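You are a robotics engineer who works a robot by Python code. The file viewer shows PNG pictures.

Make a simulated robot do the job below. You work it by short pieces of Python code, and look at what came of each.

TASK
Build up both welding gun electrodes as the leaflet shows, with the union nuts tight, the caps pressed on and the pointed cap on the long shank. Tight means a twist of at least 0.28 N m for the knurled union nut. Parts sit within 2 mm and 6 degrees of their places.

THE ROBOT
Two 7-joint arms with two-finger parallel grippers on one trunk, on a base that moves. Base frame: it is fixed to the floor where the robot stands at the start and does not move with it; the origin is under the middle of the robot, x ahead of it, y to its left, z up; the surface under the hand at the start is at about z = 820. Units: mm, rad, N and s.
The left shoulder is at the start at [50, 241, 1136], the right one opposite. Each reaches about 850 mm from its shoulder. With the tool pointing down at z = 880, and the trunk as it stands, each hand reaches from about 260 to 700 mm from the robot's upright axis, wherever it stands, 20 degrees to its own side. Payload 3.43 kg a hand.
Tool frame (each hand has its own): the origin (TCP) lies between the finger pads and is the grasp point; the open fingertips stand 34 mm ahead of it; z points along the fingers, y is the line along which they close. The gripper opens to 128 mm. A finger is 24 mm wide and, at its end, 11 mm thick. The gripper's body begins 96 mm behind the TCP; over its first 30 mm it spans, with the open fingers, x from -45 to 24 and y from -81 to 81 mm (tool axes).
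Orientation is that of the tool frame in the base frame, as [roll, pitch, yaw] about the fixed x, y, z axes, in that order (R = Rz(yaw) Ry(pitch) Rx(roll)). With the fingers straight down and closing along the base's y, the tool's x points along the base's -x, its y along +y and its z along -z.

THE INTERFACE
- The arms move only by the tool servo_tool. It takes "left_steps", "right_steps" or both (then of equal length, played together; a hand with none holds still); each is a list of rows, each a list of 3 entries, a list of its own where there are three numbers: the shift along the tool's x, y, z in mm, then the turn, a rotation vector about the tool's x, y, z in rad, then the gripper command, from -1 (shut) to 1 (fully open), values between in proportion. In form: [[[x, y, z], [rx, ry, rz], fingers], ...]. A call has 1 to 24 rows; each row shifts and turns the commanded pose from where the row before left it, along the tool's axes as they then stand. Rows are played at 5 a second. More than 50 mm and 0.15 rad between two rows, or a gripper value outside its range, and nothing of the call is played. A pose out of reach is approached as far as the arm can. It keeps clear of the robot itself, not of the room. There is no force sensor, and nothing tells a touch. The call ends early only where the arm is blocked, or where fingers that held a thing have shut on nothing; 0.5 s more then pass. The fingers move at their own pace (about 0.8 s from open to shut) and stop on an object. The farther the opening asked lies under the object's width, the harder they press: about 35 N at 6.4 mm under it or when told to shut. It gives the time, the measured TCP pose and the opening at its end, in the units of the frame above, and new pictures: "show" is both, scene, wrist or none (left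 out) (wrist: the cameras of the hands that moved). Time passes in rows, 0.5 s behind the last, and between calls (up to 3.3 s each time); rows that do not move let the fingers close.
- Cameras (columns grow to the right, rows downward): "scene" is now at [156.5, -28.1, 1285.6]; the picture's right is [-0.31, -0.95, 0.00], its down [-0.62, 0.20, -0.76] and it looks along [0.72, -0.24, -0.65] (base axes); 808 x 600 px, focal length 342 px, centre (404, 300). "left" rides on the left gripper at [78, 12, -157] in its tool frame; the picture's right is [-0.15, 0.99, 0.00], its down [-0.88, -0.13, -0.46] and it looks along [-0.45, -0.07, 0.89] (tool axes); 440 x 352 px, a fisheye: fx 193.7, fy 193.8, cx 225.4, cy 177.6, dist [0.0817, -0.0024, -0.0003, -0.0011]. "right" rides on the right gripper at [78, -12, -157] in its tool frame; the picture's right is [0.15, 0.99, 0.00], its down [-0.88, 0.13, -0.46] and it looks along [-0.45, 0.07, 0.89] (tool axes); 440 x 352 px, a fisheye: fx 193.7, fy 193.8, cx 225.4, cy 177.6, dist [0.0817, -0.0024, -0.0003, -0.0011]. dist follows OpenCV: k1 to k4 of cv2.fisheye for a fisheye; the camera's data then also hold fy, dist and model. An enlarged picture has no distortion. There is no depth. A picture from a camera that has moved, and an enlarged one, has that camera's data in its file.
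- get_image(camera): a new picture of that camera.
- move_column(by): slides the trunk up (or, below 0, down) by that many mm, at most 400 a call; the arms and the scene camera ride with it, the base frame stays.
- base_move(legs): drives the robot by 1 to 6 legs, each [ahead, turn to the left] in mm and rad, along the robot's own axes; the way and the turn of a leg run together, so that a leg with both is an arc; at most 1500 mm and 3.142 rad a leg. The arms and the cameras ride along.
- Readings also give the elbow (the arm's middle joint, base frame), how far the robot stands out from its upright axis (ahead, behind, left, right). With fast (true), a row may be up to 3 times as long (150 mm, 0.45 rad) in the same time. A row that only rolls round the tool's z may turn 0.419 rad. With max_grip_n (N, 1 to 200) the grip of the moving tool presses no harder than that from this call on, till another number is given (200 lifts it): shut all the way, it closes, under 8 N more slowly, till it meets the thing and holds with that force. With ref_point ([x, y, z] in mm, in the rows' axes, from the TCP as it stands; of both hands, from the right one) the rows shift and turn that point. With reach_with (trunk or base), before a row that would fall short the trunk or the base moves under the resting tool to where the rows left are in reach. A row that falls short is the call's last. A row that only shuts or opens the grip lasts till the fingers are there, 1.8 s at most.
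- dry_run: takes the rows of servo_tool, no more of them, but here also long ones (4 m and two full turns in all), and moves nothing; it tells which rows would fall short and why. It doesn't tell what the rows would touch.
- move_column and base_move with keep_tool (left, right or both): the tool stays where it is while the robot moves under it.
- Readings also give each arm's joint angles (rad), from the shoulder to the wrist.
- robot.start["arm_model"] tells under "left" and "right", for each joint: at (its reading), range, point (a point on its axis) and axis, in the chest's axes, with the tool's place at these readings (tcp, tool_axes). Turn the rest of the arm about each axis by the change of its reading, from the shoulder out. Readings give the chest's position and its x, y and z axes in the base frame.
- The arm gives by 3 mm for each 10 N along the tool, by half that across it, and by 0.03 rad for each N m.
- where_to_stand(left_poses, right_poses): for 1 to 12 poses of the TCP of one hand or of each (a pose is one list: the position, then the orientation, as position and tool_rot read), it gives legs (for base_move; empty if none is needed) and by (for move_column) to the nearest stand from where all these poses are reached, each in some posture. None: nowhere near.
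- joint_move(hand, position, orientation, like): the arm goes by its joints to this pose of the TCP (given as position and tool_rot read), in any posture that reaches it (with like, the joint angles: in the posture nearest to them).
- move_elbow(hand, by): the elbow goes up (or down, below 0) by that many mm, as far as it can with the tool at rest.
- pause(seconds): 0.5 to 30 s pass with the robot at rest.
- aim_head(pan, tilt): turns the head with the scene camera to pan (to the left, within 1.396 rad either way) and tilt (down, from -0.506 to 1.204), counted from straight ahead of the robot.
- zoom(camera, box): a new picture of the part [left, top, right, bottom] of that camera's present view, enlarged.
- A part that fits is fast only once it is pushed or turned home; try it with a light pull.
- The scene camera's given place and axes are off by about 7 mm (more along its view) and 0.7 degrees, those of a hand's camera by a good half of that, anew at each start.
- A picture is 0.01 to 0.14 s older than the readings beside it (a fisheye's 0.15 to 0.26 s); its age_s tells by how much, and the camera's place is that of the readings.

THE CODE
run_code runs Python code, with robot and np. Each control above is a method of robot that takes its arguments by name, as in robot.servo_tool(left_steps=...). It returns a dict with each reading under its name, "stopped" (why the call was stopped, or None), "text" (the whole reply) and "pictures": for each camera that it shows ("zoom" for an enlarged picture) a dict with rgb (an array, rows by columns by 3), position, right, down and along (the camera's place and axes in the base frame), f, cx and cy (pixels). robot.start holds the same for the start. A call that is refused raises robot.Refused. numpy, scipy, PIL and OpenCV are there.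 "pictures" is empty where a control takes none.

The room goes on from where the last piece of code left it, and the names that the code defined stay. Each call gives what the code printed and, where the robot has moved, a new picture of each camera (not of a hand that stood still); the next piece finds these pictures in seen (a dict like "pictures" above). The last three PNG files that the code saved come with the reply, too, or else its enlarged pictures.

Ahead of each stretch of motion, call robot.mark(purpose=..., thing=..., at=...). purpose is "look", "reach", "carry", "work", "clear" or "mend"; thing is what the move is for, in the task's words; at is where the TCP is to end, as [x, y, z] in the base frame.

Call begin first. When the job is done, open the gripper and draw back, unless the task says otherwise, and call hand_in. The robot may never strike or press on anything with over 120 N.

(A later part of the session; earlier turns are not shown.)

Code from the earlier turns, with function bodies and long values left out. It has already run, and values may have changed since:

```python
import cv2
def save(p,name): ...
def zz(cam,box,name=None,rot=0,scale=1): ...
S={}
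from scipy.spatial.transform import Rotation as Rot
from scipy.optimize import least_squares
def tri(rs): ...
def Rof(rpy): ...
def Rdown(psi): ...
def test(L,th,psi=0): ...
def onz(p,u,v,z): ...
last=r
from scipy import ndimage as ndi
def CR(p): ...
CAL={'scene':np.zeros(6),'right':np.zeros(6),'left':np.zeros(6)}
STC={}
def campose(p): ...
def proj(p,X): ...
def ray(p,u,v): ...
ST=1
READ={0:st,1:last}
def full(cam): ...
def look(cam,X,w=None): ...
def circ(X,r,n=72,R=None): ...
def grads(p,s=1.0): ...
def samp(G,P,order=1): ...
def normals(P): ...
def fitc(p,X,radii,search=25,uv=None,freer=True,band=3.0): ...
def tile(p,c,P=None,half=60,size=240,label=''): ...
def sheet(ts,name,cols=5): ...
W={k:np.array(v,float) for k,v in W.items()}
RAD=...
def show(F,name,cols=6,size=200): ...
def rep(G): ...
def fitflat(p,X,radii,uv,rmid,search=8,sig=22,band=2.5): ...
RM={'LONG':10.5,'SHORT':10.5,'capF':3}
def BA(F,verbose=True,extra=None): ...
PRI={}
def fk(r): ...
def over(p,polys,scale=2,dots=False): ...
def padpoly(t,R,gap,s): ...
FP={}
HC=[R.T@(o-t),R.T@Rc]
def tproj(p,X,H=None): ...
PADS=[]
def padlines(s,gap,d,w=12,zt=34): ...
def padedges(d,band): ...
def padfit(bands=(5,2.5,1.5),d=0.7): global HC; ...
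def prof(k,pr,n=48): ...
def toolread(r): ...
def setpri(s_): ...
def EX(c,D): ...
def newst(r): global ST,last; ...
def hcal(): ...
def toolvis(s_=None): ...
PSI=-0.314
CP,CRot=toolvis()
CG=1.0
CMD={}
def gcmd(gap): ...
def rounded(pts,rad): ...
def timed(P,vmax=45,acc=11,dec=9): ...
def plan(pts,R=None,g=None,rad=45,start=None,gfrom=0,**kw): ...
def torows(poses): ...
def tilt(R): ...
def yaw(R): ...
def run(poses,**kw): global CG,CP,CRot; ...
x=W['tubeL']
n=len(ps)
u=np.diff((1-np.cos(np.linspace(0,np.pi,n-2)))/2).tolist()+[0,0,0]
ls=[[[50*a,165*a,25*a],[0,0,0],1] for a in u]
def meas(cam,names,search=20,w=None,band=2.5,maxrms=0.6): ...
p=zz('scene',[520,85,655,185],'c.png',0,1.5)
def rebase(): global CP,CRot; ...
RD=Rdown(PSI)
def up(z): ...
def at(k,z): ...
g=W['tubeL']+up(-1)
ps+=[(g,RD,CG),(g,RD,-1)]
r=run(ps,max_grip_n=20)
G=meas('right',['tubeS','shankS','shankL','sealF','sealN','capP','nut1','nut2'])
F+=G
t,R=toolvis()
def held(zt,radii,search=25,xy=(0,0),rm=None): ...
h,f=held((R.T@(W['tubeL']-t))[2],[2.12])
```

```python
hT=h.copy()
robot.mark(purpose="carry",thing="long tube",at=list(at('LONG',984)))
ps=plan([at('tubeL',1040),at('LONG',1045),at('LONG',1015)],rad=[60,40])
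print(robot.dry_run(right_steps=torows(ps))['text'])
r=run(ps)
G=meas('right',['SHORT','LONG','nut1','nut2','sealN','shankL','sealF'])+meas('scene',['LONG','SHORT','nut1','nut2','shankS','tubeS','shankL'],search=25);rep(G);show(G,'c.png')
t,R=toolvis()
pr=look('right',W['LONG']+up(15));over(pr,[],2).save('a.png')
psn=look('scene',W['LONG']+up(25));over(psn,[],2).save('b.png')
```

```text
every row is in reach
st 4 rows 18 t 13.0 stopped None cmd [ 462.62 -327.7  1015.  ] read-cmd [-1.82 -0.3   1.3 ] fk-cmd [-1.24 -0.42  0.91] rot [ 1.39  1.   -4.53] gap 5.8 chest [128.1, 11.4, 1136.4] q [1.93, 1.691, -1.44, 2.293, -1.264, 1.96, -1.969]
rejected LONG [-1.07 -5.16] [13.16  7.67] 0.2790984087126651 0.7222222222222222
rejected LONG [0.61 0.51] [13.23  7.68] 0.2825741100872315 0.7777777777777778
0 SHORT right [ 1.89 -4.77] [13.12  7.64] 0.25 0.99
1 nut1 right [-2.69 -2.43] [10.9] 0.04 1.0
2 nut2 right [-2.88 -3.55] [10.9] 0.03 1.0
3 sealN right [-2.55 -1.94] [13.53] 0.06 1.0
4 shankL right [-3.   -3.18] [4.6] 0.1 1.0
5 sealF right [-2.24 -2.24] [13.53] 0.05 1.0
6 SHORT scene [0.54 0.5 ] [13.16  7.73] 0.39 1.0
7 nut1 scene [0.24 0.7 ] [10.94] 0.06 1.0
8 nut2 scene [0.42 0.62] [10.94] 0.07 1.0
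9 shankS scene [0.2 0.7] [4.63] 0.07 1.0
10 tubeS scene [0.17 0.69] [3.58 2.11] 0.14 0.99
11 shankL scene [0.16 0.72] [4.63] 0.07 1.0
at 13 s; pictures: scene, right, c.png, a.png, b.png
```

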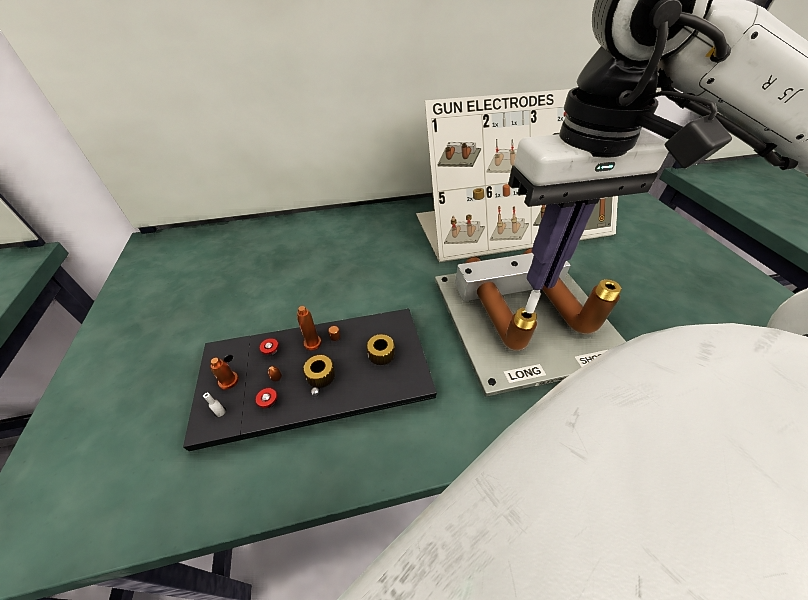

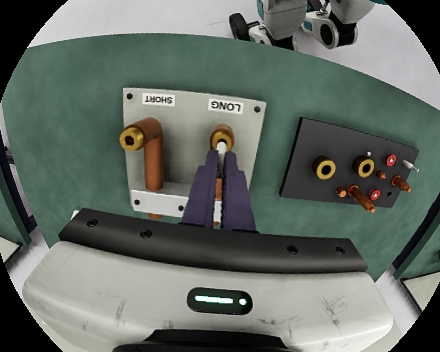

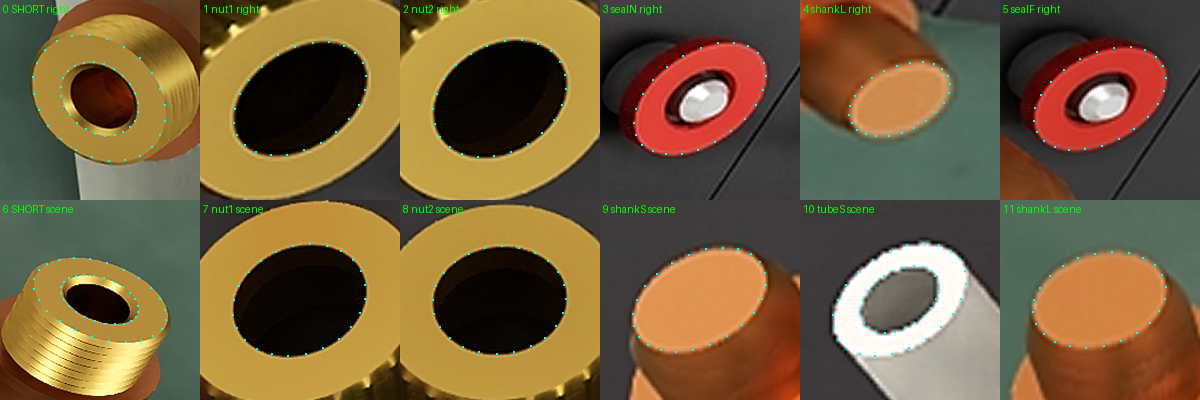

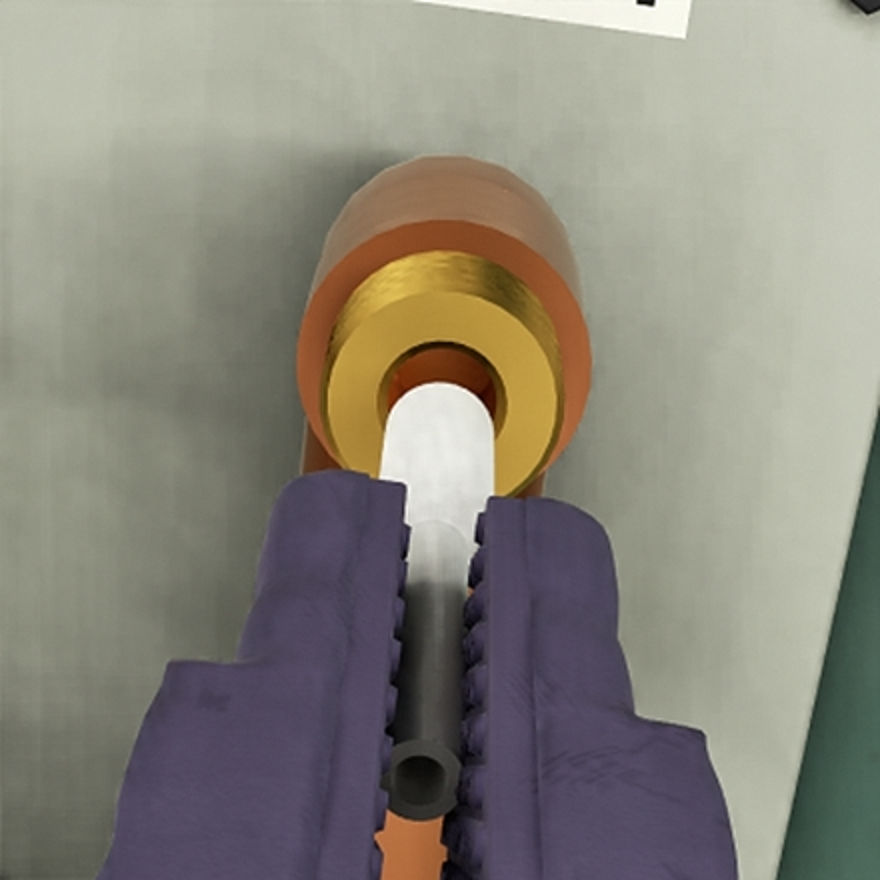

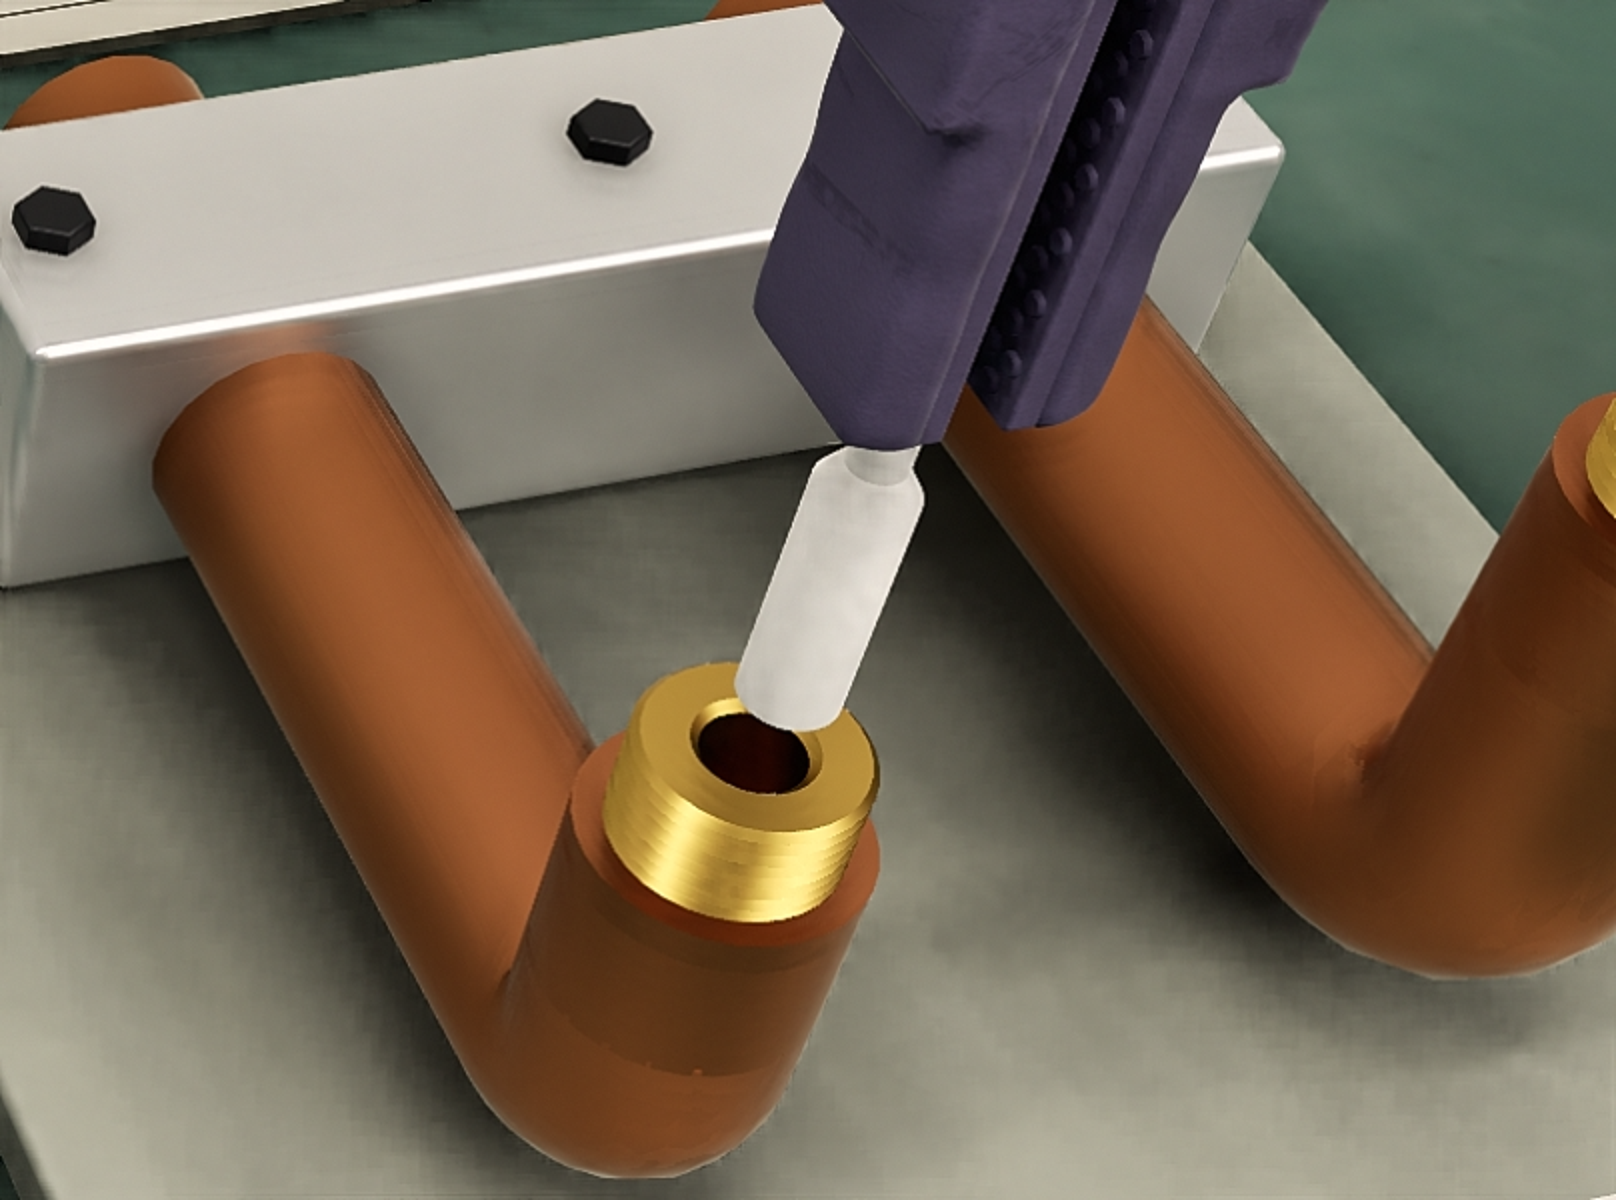

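```python
def unfish(p,u,v):
    x,y=(u-p['cx'])/p['f'],(v-p['cy'])/p['fy'];td=np.hypot(x,y);th=td;k=p['dist']
    for _ in range(20): th=td/(1+k[0]*th**2+k[1]*th**4+k[2]*th**6+k[3]*th**8)
    o,R=campose(p);return o,R@[np.sin(th)*x/td,np.sin(th)*y/td,np.cos(th)]
def hit(od,z): return od[0]+od[1]*(z-od[0][2])/od[1][2]
W['bFL']=hit(ray(full('scene'),492,381.5),833);W['bBL']=hit(ray(full('scene'),444.5,279.5),833);W['bCL']=hit(ray(full('scene'),468.5,271.5),882);W['bCM']=hit(ray(full('scene'),514.5,264),882)
W['bFR']=hit(unfish(full('right'),129.5,96.5),833);W['bCR']=hit(unfish(full('right'),137,202.5),882)
def fitbolt(p,k):
    c=proj(p,W[k])[0];g=p['rgb'].astype(float).mean(-1);P=proj(p,circ(W[k],5.5));rad=np.abs(P-c).max()
    bg=np.median(samp(p['rgb'].astype(float),proj(p,circ(W[k],9))).mean(-1))
    G4=cv2.resize(g,None,fx=3,fy=3,interpolation=cv2.INTER_CUBIC);lab,n=ndi.label(ndi.binary_fill_holes(G4<(bg*0.5+18)))
    A0=cv2.contourArea((P*3).astype(np.float32));best=None
    for i,sl in enumerate(ndi.find_objects(lab)):
        m=lab[sl]==i+1;a=m.sum()
        if 0.55*A0<a<2.2*A0:
            yy,xx=np.nonzero(m);cc=(np.array([xx.mean()+sl[1].start,yy.mean()+sl[0].start])+.5)/3
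            sol=a/cv2.contourArea(cv2.convexHull(np.c_[xx,yy].astype(np.int32)))
            if np.linalg.norm(cc-c)<30 and sol>0.97: best=dict(uv=cc,r=np.array([a/A0]),rms=0,frac=sol,P=P-c+cc,p=p,name=k,off=cc-c,sig=0.4)
    return best
def bolts(cam,names=('bFL','bFR','bCL','bCM','bCR','bBL')):
    out=[]
    for k in names:
        f=fitbolt(look(cam,W[k]),k)
        if f: out.append(f)
    return out
B=bolts('right')+bolts('scene')
for p in [S['c'],S['l2'],S['r1'],S['r3'],FP[('s',-1)],PADS[1][0]]:
    for k in ('bFL','bFR','bCL','bCM','bCR','bBL'):
        c=proj(p,W[k])[0]
        if 15<c[0]<p['rgb'].shape[1]-12 and 15<c[1]<p['rgb'].shape[0]-15:
            f=fitbolt(p,k)
            if f: B.append(f)
for p in (pr,psn):
    f=fitflat(p,W['LONG'],RAD['LONG'],proj(p,W['LONG'])[0],10.5,sig=14);f['name']='LONG';B.append(f)
rep(B);show(B,'a.png',cols=7,size=170)
F+=G+B;BA(F,True,EX)
t,R=toolvis();print(t,t-CP,tilt(R),yaw(R),'LONG in tool',R.T@(W['LONG']-t))
def tubeprof(top,R,L): return [circ(top+R@[0,0,dz],r,40,R) for dz,r in [(0,3.5),(L-38,3.5),(L-34,5.75),(L,5.75)]]
a=over(pr,tubeprof(t+R@hT,R,86)+[circ(W['LONG'],7.55),circ(W['LONG'],13.3)],3,True).crop((330,330,1000,1320));a.save('b.png')
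over(psn,tubeprof(t+R@hT,R,86)+[circ(W['LONG'],7.55),circ(W['LONG'],13.3)],4,True).crop((1100,800,2000,1900)).save('c.png')
```

```text
0 bFL right [-2.77 -2.06] [1.13] 0 0.99
1 bFR right [1.15 0.08] [1.28] 0 1.0
2 bCM right [-0.57 -3.32] [1.29] 0 1.0
3 bCR right [ 0.89 -0.7 ] [1.37] 0 1.0
4 bFL scene [-0.32  2.3 ] [1.27] 0 1.0
5 bCL scene [-0.31 -2.33] [1.5] 0 1.0
6 bCM scene [ 0.49 -1.35] [1.55] 0 0.99
7 bBL scene [1.02 0.48] [1.55] 0 0.99
8 bCM scene [ 0.43 -1.63] [1.62] 0 0.99
9 bFL left [ 0.84 -0.26] [1.33] 0 1.02
10 bFR left [0.66 0.19] [1.57] 0 1.0
11 bCL left [0.09 0.79] [1.47] 0 1.02
12 bCM left [-0.08  0.47] [1.51] 0 1.02
13 bFR right [-0.45 -0.04] [1.43] 0 0.98
14 bCL scene [-0.63 -2.77] [1.49] 0 0.99
15 LONG right None [13.14  7.65] 0.25 0.73
16 LONG scene None [13.24  7.68] 0.24 0.76
BA rms 0.345590722960334 []
scene [-2.89 -2.37 -3.61 -3.11  1.21  6.1 ] [0.67 0.73 0.69 1.35 1.25 1.19]
right [ 0.06 -0.02 -0.05 -0.15  1.19  0.57] [0.29 0.29 0.48 0.97 0.88 1.05]
left [-6.34  1.67  5.11  2.6  -4.04 -0.27] [0.9  0.96 1.   1.7  1.57 1.35]
(1, 'right') [ 0.09  0.05  0.84  0.61 -0.74 -0.05]
(1, 'scene') [ 0.12  0.05 -0.   -0.04  0.13 -0.01]
(2, 'right') [-0.32 -0.46 -1.04 -0.15  0.29 -0.38]
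(3, 'right') [ 0.24  0.35  0.06  0.3  -0.28 -0.01]
(4, 'right') [ 0.26  0.19  1.16 -0.39  0.07  0.05]
(4, 'scene') [ 0.05 -0.06 -0.04  0.05 -0.18  0.06]
LONG [ 462.21 -327.59  917.67] [0.52 0.49 0.68]
SHORT [ 425.97 -442.21  947.7 ] [0.58 0.62 0.76]
bBL [-192294.29  158541.82  227273.37] [8.05e+09 6.63e+09 9.44e+09]
bCL [ 609.49 -344.85  881.14] [0.97 0.95 1.16]
bCM [ 582.71 -428.73  881.35] [0.67 0.62 0.8 ]
bCR [-83642.81  99271.37 145061.94] [2.90e+09 3.43e+09 4.96e+09]
bFL [ 435.98 -261.57  830.91] [0.54 0.5  0.72]
bFR [ 366.77 -481.19  830.85] [0.65 0.77 1.01]
capF [629.88 -93.27 853.86] [0.68 0.47 0.84]
capP [605.46  11.83 858.19] [0.51 0.47 0.65]
nut1 [573.13 -46.45 859.12] [0.49 0.45 0.64]
nut2 [ 561.43 -142.46  859.04] [0.49 0.45 0.64]
pegE [550.88 -29.8  842.22] [0.5  0.46 0.65]
sealF [656.41   5.09 848.2 ] [0.54 0.49 0.66]
sealN [570.48  32.25 848.16] [0.51 0.48 0.65]
shankL [636.81 -57.03 917.75] [0.48 0.44 0.61]
shankS [633.81  74.16 887.88] [0.51 0.49 0.64]
tubeL [675.9   67.11 910.42] [0.53 0.49 0.65]
tubeS [589.97  94.28 880.37] [0.51 0.49 0.64]
[ 461.05 -327.87 1017.46] [-1.57 -0.16  2.46] [-1.07  0.99] -0.31848222877220267 LONG in tool [-1.15  0.57 99.79]
at 13 s; pictures: a.png, b.png, c.png
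```

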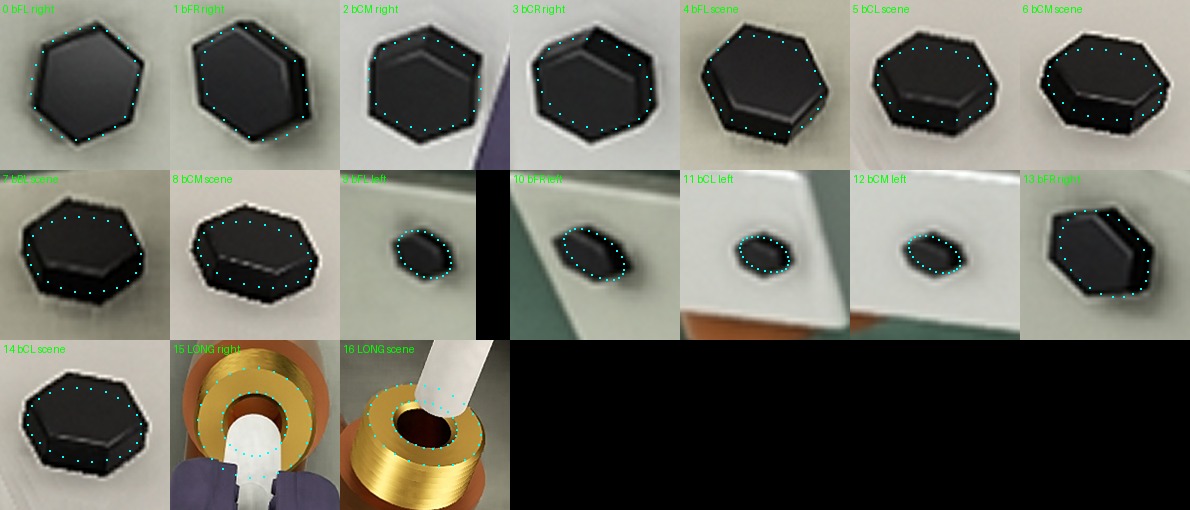

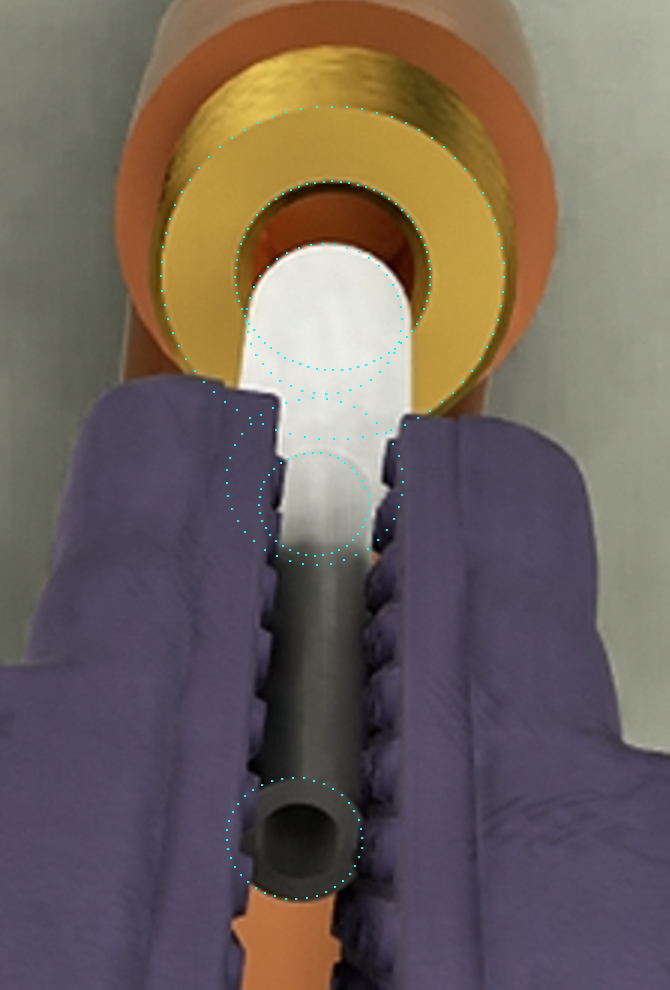

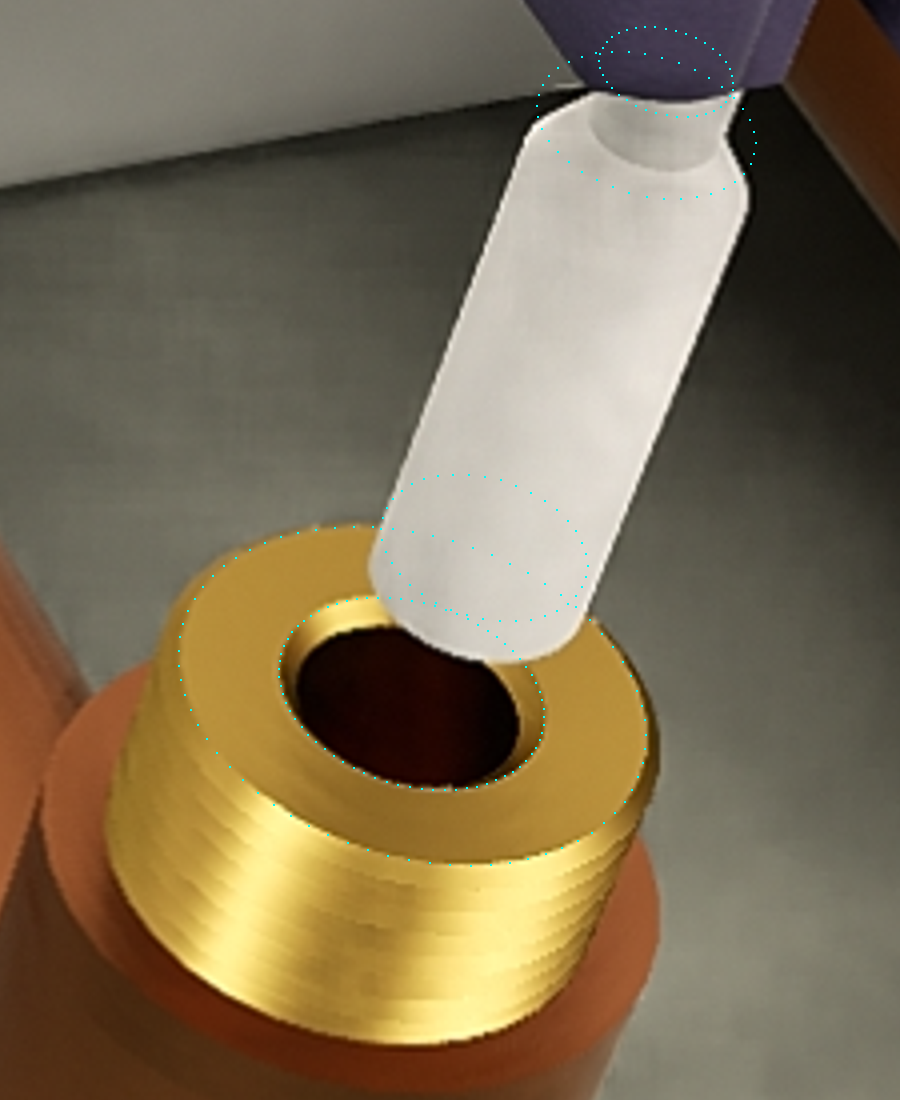

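```python
W['bBL']=hit(ray(full('scene'),444.5,279.5),831);W['bCR']=hit(unfish(full('right'),137,202.5),881.3)
def EX(c,D): return np.r_[c[1]/np.array([.3,.3,.5,.002,.002,.002]),[(D[a][2]-D[b][2])/0.1 for a,b in[('bBL','bFL'),('bFR','bFL'),('bCR','bCM'),('bCL','bCM')]]]
BA(F,False,EX)
def side(p,xy,zs,r,band=2.0,verbose=True):
    """sideways place of an upright cylinder from its two outlines; returns (normal, normal.xy, half width) per height"""
    o,_=campose(p);gx,gy=grads(p,0.8);xy=np.array(xy[:2],float);v=xy-o[:2];D=np.linalg.norm(v);v/=D;n=np.array([-v[1],v[0]]);out=[]
    ra=r/np.sqrt(1-(r/D)**2)
    for z in zs:
        ed=[]
        for sg in(-1,1):
            s=sg*ra+np.arange(-band,band+.001,.02);e=0
            for dz in(-1,-.5,0,.5,1):
                Q=proj(p,np.c_[xy+s[:,None]*n,np.full(len(s),z+dz)]);A=proj(p,[np.r_[xy+sg*ra*n,z],np.r_[xy+sg*ra*n,z+1]]);tt=A[1]-A[0];m=np.array([tt[1],-tt[0]])/np.linalg.norm(tt)
                e=e+samp(gx,Q,3)*m[0]+samp(gy,Q,3)*m[1]
            ed.append(np.arctan(s[np.linalg.norm(e,axis=-1).argmax()]/D))
        out.append((z,D*np.tan((ed[0]+ed[1])/2),D*np.sin((ed[1]-ed[0])/2)))
    out=np.array(out)
    if verbose: print(p['cam'],'n',n,'z',out[:,0],'\n  off',out[:,1],'\n  r  ',out[:,2])
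    return n,out
n1,a=side(pr,W['LONG'],np.arange(932,948,3),5.75);n2,b=side(psn,W['LONG'],np.arange(932,960,3),5.75)
d=np.linalg.solve([n1,n2],[np.median(a[:,1]),np.median(b[:4,1])]);t,R=toolvis();print('foot off',d,'model',t+R@(hT+[0,0,86])-W['LONG'])
top=t+R@hT
def tubeprof(top,R,L): return [circ(top+R@[0,0,dz],r,40,R) for dz,r in [(0,3.5),(L-38,3.5),(L-34,5.75),(L,5.75)]]
ps_=[circ(np.r_[W['LONG'][:2]+d,top[2]-dz],r,40) for dz,r in[(50,3.5),(87,5.75),(88,4.8)]]
over(pr,ps_,3,True).crop((330,330,1000,1320)).save('b.png')
over(psn,ps_,4,True).crop((1100,800,2000,1900)).save('c.png')
over(psn,[padpoly(t,R,5.8+1.4,s) for s in(-1,1)],4).crop((1400,200,2400,1000)).save('a.png')
```

```text
BA rms 0.3459808592287296 []
right n [0.23 0.97] z [932. 935. 938. 941. 944. 947.] 
  off [-0.15 -0.14 -0.16 -0.15 -0.18  1.07] 
  r   [6.08 6.09 6.09 6.08 6.09 4.83]
scene n [0.85 0.52] z [932. 935. 938. 941. 944. 947. 950. 953. 956. 959.] 
  off [-1.21 -1.21 -1.23 -1.22 -1.23 -1.24 -1.24 -1.26 -1.26 -1.26] 
  r   [6.06 6.06 6.06 6.07 6.06 6.07 6.07 6.07 6.07 6.07]
foot off [-1.55  0.21] model [-0.86 -0.27 13.28]
at 13 s; pictures: b.png, c.png, a.png
```

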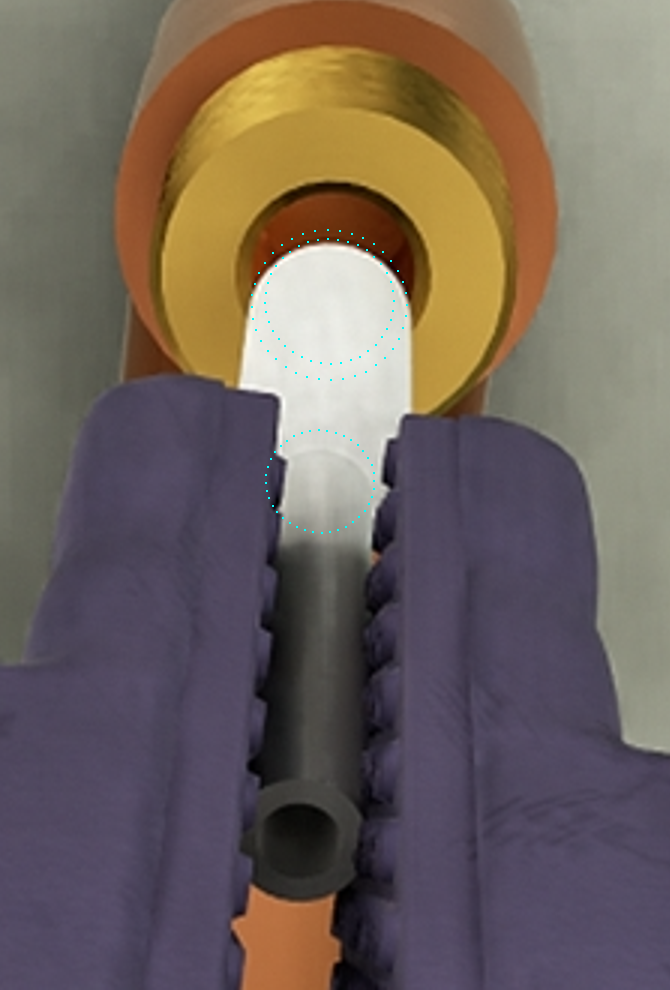

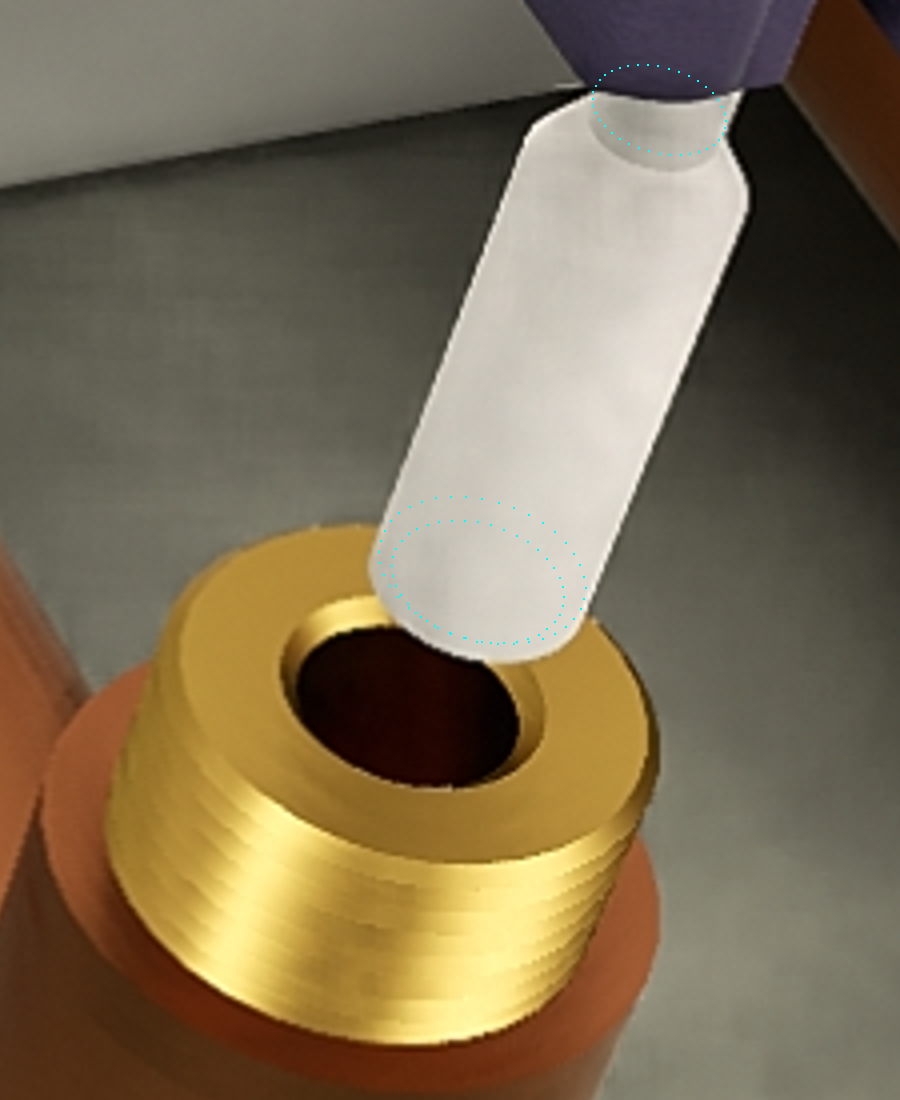

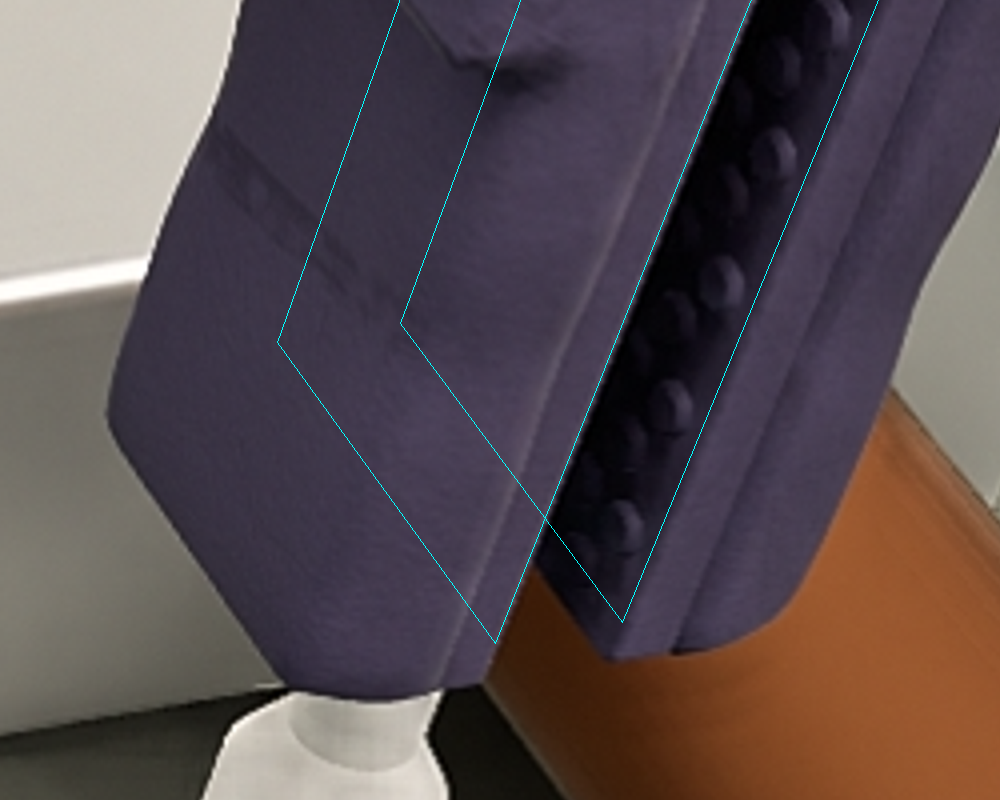

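```python
print(pr['age_s'],psn['age_s'])
r=robot.pause(seconds=0.6);newst(r);print(r['time_s'],np.array(r['right_position'])-CP,fk(r)[0]-CP,r['right_tool_rot'])
def occl(cam,k):
    p=look(cam,W[k]);f=fitc(p,W[k],RAD[k],search=12);f=fitflat(p,W[k],RAD[k],f['uv'],10.5,sig=14);f['name']=k;return f
G=meas('right',['SHORT','nut1','nut2','sealN','shankL','sealF'])+meas('scene',['SHORT','nut1','nut2','shankS','tubeS','shankL'],search=25)+bolts('right')+bolts('scene')+[occl('right','LONG'),occl('scene','LONG')]
F+=G
import inspect
LOOSE={(2,'right'),(4,'right')}
def BA(F,verbose=True,extra=None):
    names=sorted({f['name'] for f in F});keys=sorted({(f['p']['st'],f['p']['cam']) for f in F});cams=['scene','right','left']
    P0={}
    for f in F: P0[(f['p']['st'],f['p']['cam'])]=(np.array(f['p']['position'],float),CR(f['p']))
    for k in P0:
        if k in PRI: P0[k]=PRI[k]
    ni=np.array([names.index(f['name']) for f in F]);ki=np.array([keys.index((f['p']['st'],f['p']['cam'])) for f in F])
    UV=np.array([(f['uv']-[f['p']['cx'],f['p']['cy']])/f['p']['f'] for f in F]);wt=np.array([f['p']['f']/f.get('sig',0.4 if f['name'] in RM else 0.2) for f in F])
    O=np.array([P0[k][0] for k in keys]);RR=np.array([P0[k][1] for k in keys]);ci=np.array([cams.index(k[1]) for k in keys])
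    sp=np.array([[0.6]*3+[0.0012]*3 if k[1]=='scene' else [2,2,6,.003,.003,.01] if k in LOOSE else ([0.45]*3+[0.0008]*3 if k in PRI else [0.9]*3+[0.0012]*3) for k in keys])
    def un(x):
        c=x[:18].reshape(3,6);s=x[18:18+6*len(keys)].reshape(-1,6);X=x[18+6*len(keys):].reshape(-1,3)
        R1=Rot.from_rotvec(s[:,3:]).as_matrix()@RR
        return c,s,X,O+s[:,:3]+np.einsum('kij,kj->ki',R1,c[ci,:3]),R1@Rot.from_rotvec(c[ci,3:]).as_matrix()
    X0=np.array([W[n] for n in names])
    def res(x):
        c,s,X,o,R=un(x);q=np.einsum('ni,nij->nj',X[ni]-o[ki],R[ki]);e=(q[:,:2]/q[:,2:]-UV)*wt[:,None]
        D=dict(zip(names,X));ex=[(D[a][2]-D[b][2])/0.1 for a,b in[('nut1','nut2'),('sealF','sealN')]]
        if extra: ex=np.r_[ex,extra(c,D)]
        return np.r_[e.ravel(),(c/np.array([[5,5,7,.01,.01,.01],[3,3,4,.006,.006,.006],[3,3,4,.006,.006,.006]])).ravel(),(s/sp).ravel(),ex,((X-X0)/30).ravel()]
    x0=np.r_[np.ravel([CAL[c] for c in cams]),np.zeros(6*len(keys)),X0.ravel()]
    sol=least_squares(res,x0,x_scale='jac');sol=least_squares(res,sol.x,x_scale='jac',loss='soft_l1',f_scale=2.5)
    c,s,X,o,R=un(sol.x);sd=np.sqrt(np.diag(np.linalg.inv(sol.jac.T@sol.jac)))
    for i,k in enumerate(cams): CAL[k]=c[i]
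    for i,k in enumerate(keys): STC[k]=(o[i],R[i])
    for i,n in enumerate(names): W[n]=X[i]
    e=sol.fun[:2*len(F)].reshape(-1,2);print('BA rms',round(np.sqrt((e**2).mean()),2),[(F[i]['name'],F[i]['p']['st'],F[i]['p']['cam'],e[i]) for i in range(len(F)) if np.abs(e[i]).max()>3])
    if verbose:
        for i,k in enumerate(cams): print(k,c[i]*[1,1,1,1e3,1e3,1e3],sd[6*i:6*i+6]*[1,1,1,1e3,1e3,1e3])
        for i,k in list(enumerate(keys))[-6:]: print(k,s[i]*[1,1,1,1e3,1e3,1e3])
        for i,n in enumerate(names): print(n,X[i],sd[18+6*len(keys):].reshape(-1,3)[i])
BA(F,True,EX)
t,R=toolvis();print('vis-cmd',t-CP,tilt(R),yaw(R))
pr=look('right',W['LONG']+up(15));psn=look('scene',W['LONG']+up(25))
n1,a=side(pr,W['LONG'],np.arange(932,945,3),6);n2,b=side(psn,W['LONG'],np.arange(932,960,3),6)
d=np.linalg.solve([n1,n2],[np.median(a[:,1]),np.median(b[:4,1])]);print('foot off',d,'model',t+R@(hT+[0,0,86])-W['LONG'])
top=t+R@hT
ps_=[circ(np.r_[W['LONG'][:2]+d,top[2]-dz],r,40) for dz,r in[(48,3.5),(85,6),(86,5)]]
over(pr,ps_,3,True).crop((330,330,1000,1320)).save('b.png')
over(psn,ps_,4,True).crop((1100,800,2000,1900)).save('c.png')
over(psn,[padpoly(t,R,5.8+1.4,s) for s in(-1,1)],4).crop((1400,200,2400,1000)).save('a.png')
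```

```text
0.217 0.021
13.6 [-1.62  0.    1.6 ] [-0.84 -0.49  1.41] [3.14, -0.001, 2.823]
BA rms 0.4 []
scene [-3.12 -2.84 -3.41 -2.96  2.31  4.31] [0.6  0.65 0.66 1.21 1.14 1.11]
right [ 0.04  0.01 -0.01  0.54 -0.24 -0.76] [0.29 0.29 0.48 0.93 0.84 1.07]
left [-6.68  1.79  5.41  3.5  -5.29 -1.55] [0.88 0.92 0.96 1.56 1.4  1.35]
(2, 'right') [-0.55 -0.75 -1.1  -0.29  0.2  -0.37]
(3, 'right') [-0.03 -0.03  0.13  0.19 -0.3   0.01]
(4, 'right') [ 0.74  0.58  2.27 -0.89  0.52  0.01]
(4, 'scene') [ 0.02 -0.04 -0.03  0.   -0.2   0.05]
(5, 'right') [ 0.05 -0.07 -0.43 -0.91  0.71 -0.48]
(5, 'scene') [ 0.02  0.02 -0.02 -0.04 -0.06 -0.06]
LONG [ 462.28 -327.75  918.8 ] [0.51 0.47 0.64]
SHORT [ 426.26 -442.46  948.81] [0.56 0.58 0.68]
bBL [ 655.32 -331.3   832.09] [0.76 0.6  0.7 ]
bCL [ 609.11 -344.77  882.48] [0.62 0.55 0.74]
bCM [ 582.76 -428.92  882.48] [0.64 0.59 0.73]
bCR [ 556.49 -513.04  882.48] [0.7  0.7  0.74]
bFL [ 435.94 -262.    832.09] [0.52 0.47 0.7 ]
bFR [ 366.95 -481.67  832.1 ] [0.63 0.68 0.7 ]
capF [629.52 -93.8  854.51] [0.65 0.48 0.79]
capP [605.06  11.15 858.7 ] [0.54 0.49 0.67]
nut1 [572.8  -47.05 859.78] [0.52 0.46 0.65]
nut2 [ 561.2  -142.95  859.79] [0.51 0.45 0.65]
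pegE [550.58 -30.47 842.84] [0.52 0.47 0.67]
sealF [655.92   4.43 848.71] [0.58 0.51 0.68]
sealN [570.11  31.5  848.66] [0.54 0.5  0.67]
shankL [636.45 -57.47 918.25] [0.52 0.47 0.63]
shankS [633.35  73.45 888.21] [0.56 0.53 0.66]
tubeL [675.37  66.48 910.72] [0.58 0.53 0.66]
tubeS [589.56  93.51 880.7 ] [0.55 0.53 0.66]
vis-cmd [-1.69 -0.25  1.13] [-0.76  0.9 ] -0.3194511522764038
right n [0.23 0.97] z [932. 935. 938. 941. 944.] 
  off [-0.55 -0.56 -0.55 -0.57  0.77] 
  r   [6.09 6.12 6.09 6.11 4.78]
scene n [0.85 0.52] z [932. 935. 938. 941. 944. 947. 950. 953. 956. 959.] 
  off [-0.84 -0.85 -0.85 -0.85 -0.86 -0.86 -0.86 -0.86 -0.86 -0.86] 
  r   [6.06 6.05 6.05 6.05 6.06 6.06 6.06 6.06 6.06 6.06]
foot off [-0.76 -0.38] model [-1.02 -0.2  10.82]
at 14 s; pictures: scene, b.png, c.png, a.png
```

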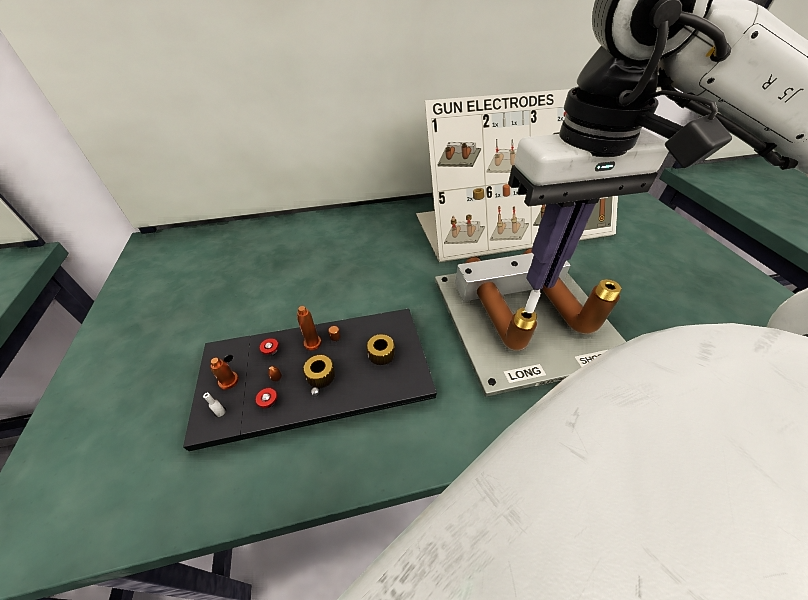

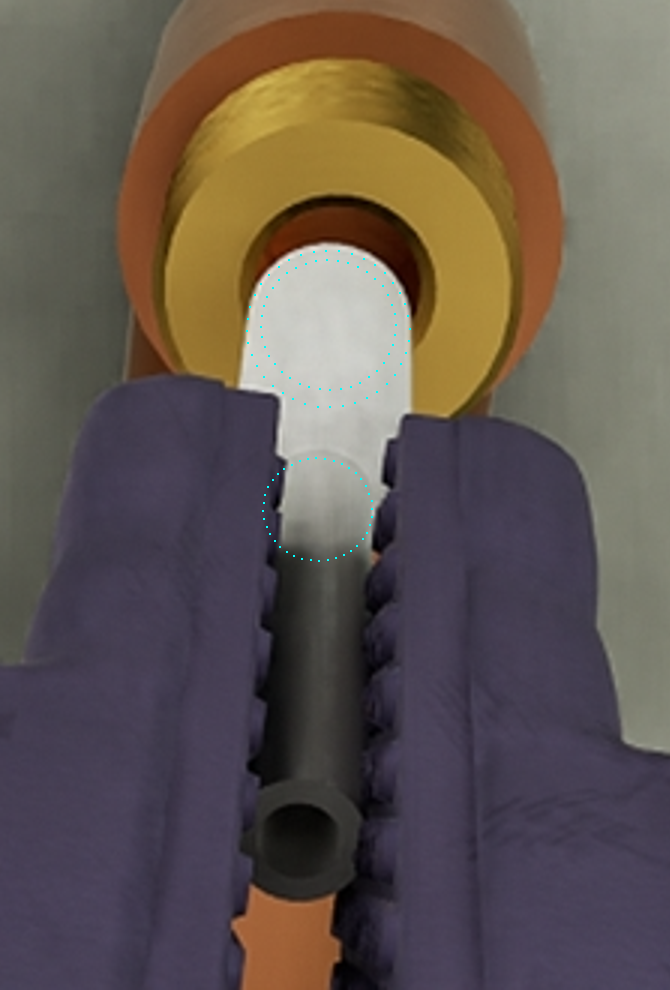

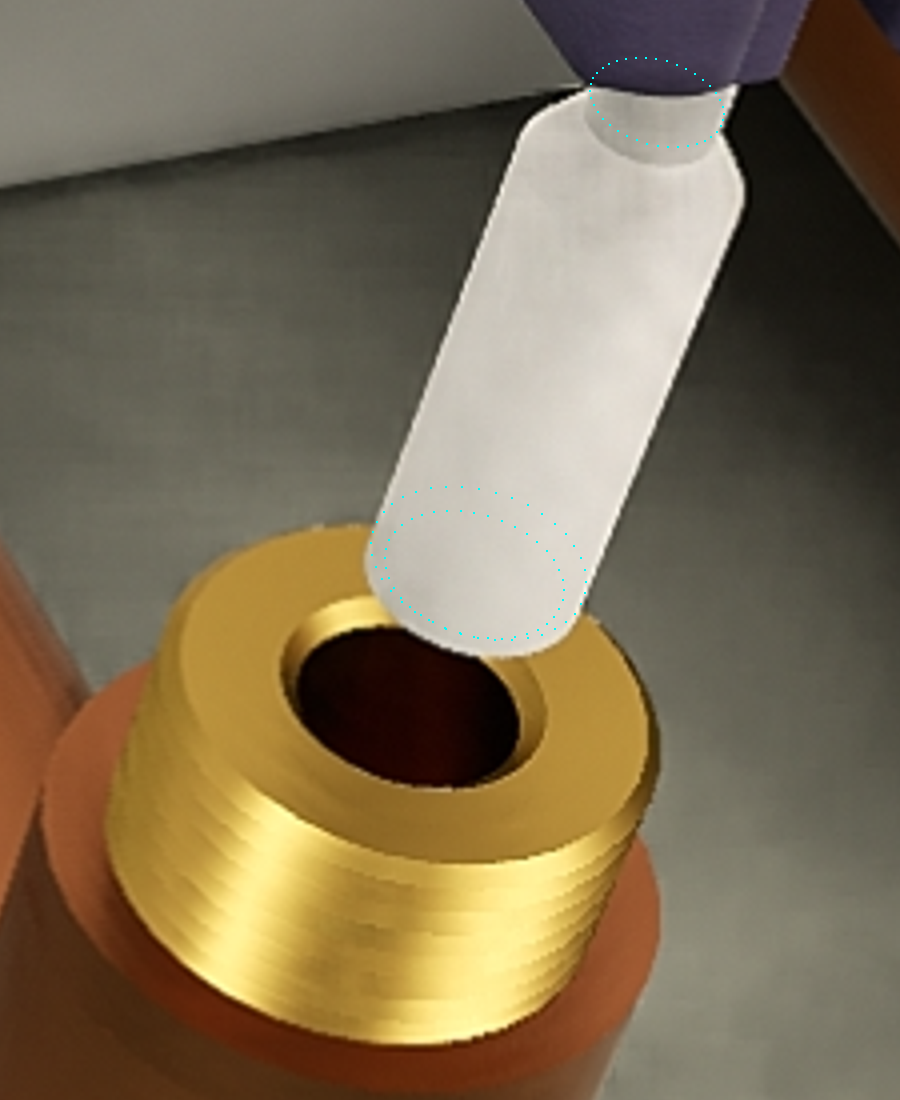

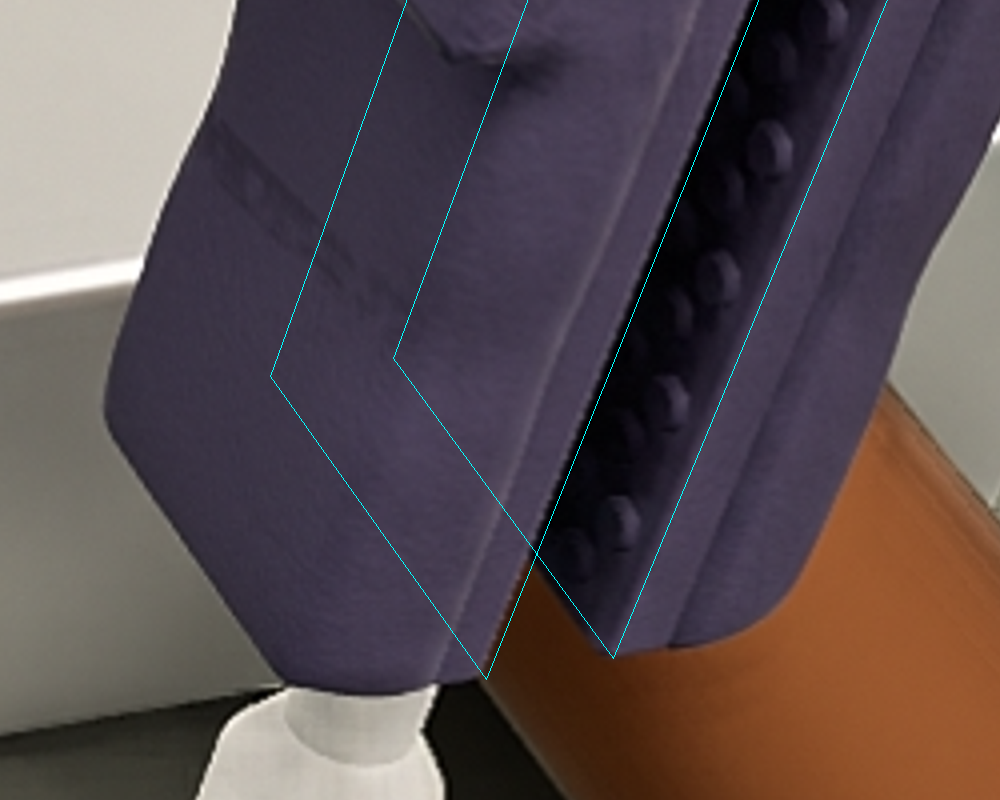

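```python
rebase()
def hold(ps,n=2): return ps+[ps[-1]]*n
c=CP+[0.85,0.35,0]
ps=plan([c+up(-4),np.r_[c[:2],980.5]],rad=2,vmax=6,acc=3,dec=2)
r=run(hold(ps))
def locate(cam,G):
    """pose of one camera from known landmarks"""
    p=full(cam);key=(ST,cam)
    if key in PRI: o,R=PRI[key]
    else: o,R=np.array(p['position'],float),CR(p)
    c=CAL[cam];o=o+R@c[:3];R=R@Rot.from_rotvec(c[3:]).as_matrix()
    X=np.array([W[f['name']] for f in G]);UV=np.array([(f['uv']-[f['p']['cx'],f['p']['cy']])/f['p']['f'] for f in G]);wt=np.array([f['p']['f']/f.get('sig',0.3 if f['name'] in RM else 0.2) for f in G])*2
    def f(x):
        q=(X-o-x[:3])@(Rot.from_rotvec(x[3:]).as_matrix()@R);return np.r_[((q[:,:2]/q[:,2:]-UV)*wt[:,None]).ravel(),x[:3]/0.8,x[3:]/0.0012]
    s=least_squares(f,np.zeros(6),x_scale='jac');s=least_squares(f,s.x,x_scale='jac',loss='cauchy',f_scale=3);STC[key]=(o+s.x[:3],Rot.from_rotvec(s.x[3:]).as_matrix()@R)
    print('locate',cam,[f['name'] for f in G],s.x*[1,1,1,1e3,1e3,1e3],'max res',round(np.abs(s.fun[:-6]).max(),1))
def fix(rn=(),sn=None,rb=True):
    locate('right',meas('right',rn)+(bolts('right') if rb else []))
    if sn is not None: locate('scene',meas('scene',sn)+bolts('scene',('bFL','bCL','bCM','bBL')))
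    t,R=toolvis();print('tcp',t,'vis-cmd',t-CP,'tilt',tilt(R),'yaw',round(yaw(R),4));return t,R
t,R=fix(['SHORT','nut2','nut1'],['nut2','shankS'])
h,f=held(hT[2],[2.12]);print(hT)
pr=look('right',W['LONG']+up(25));psn=look('scene',W['LONG']+up(25))
over(pr,[],2).save('a.png');over(psn,[],1.5).save('b.png')
```

```text
vis-cmd [-1.69 -0.25  1.13] [ 0.9   0.77 -5.45]
st 6 rows 11 t 15.9 stopped None cmd [ 461.78 -327.6   980.5 ] read-cmd [-0.08  0.4   7.3 ] fk-cmd [-0.22  0.6   6.69] rot [ 0.89 -1.05 -0.09] gap 5.8 chest [126.5, 13.5, 1137.0] q [1.864, 1.733, -1.491, 2.325, -1.342, 1.869, -2.002]
locate right ['SHORT', 'nut2', 'nut1', 'bFL', 'bFR', 'bCM', 'bCR'] [ 0.21 -0.59 -1.16 -0.82  0.58 -0.68] max res 2.4
locate scene ['nut2', 'shankS', 'bFL', 'bCL'] [ 0.04 -0.05 -0.    0.06 -0.04  0.14] max res 0.5
tcp [ 461.8  -327.97  986.61] vis-cmd [ 0.02 -0.37  6.11] tilt [-0.3   0.97] yaw -0.3202
held [-1.92 -0.41  0.51] uv [217.4  232.95] r [1.96] rms 0.46 0.6388888888888888
[-0.4   0.05  0.51]
at 16 s; pictures: scene, right, a.png, b.png
```

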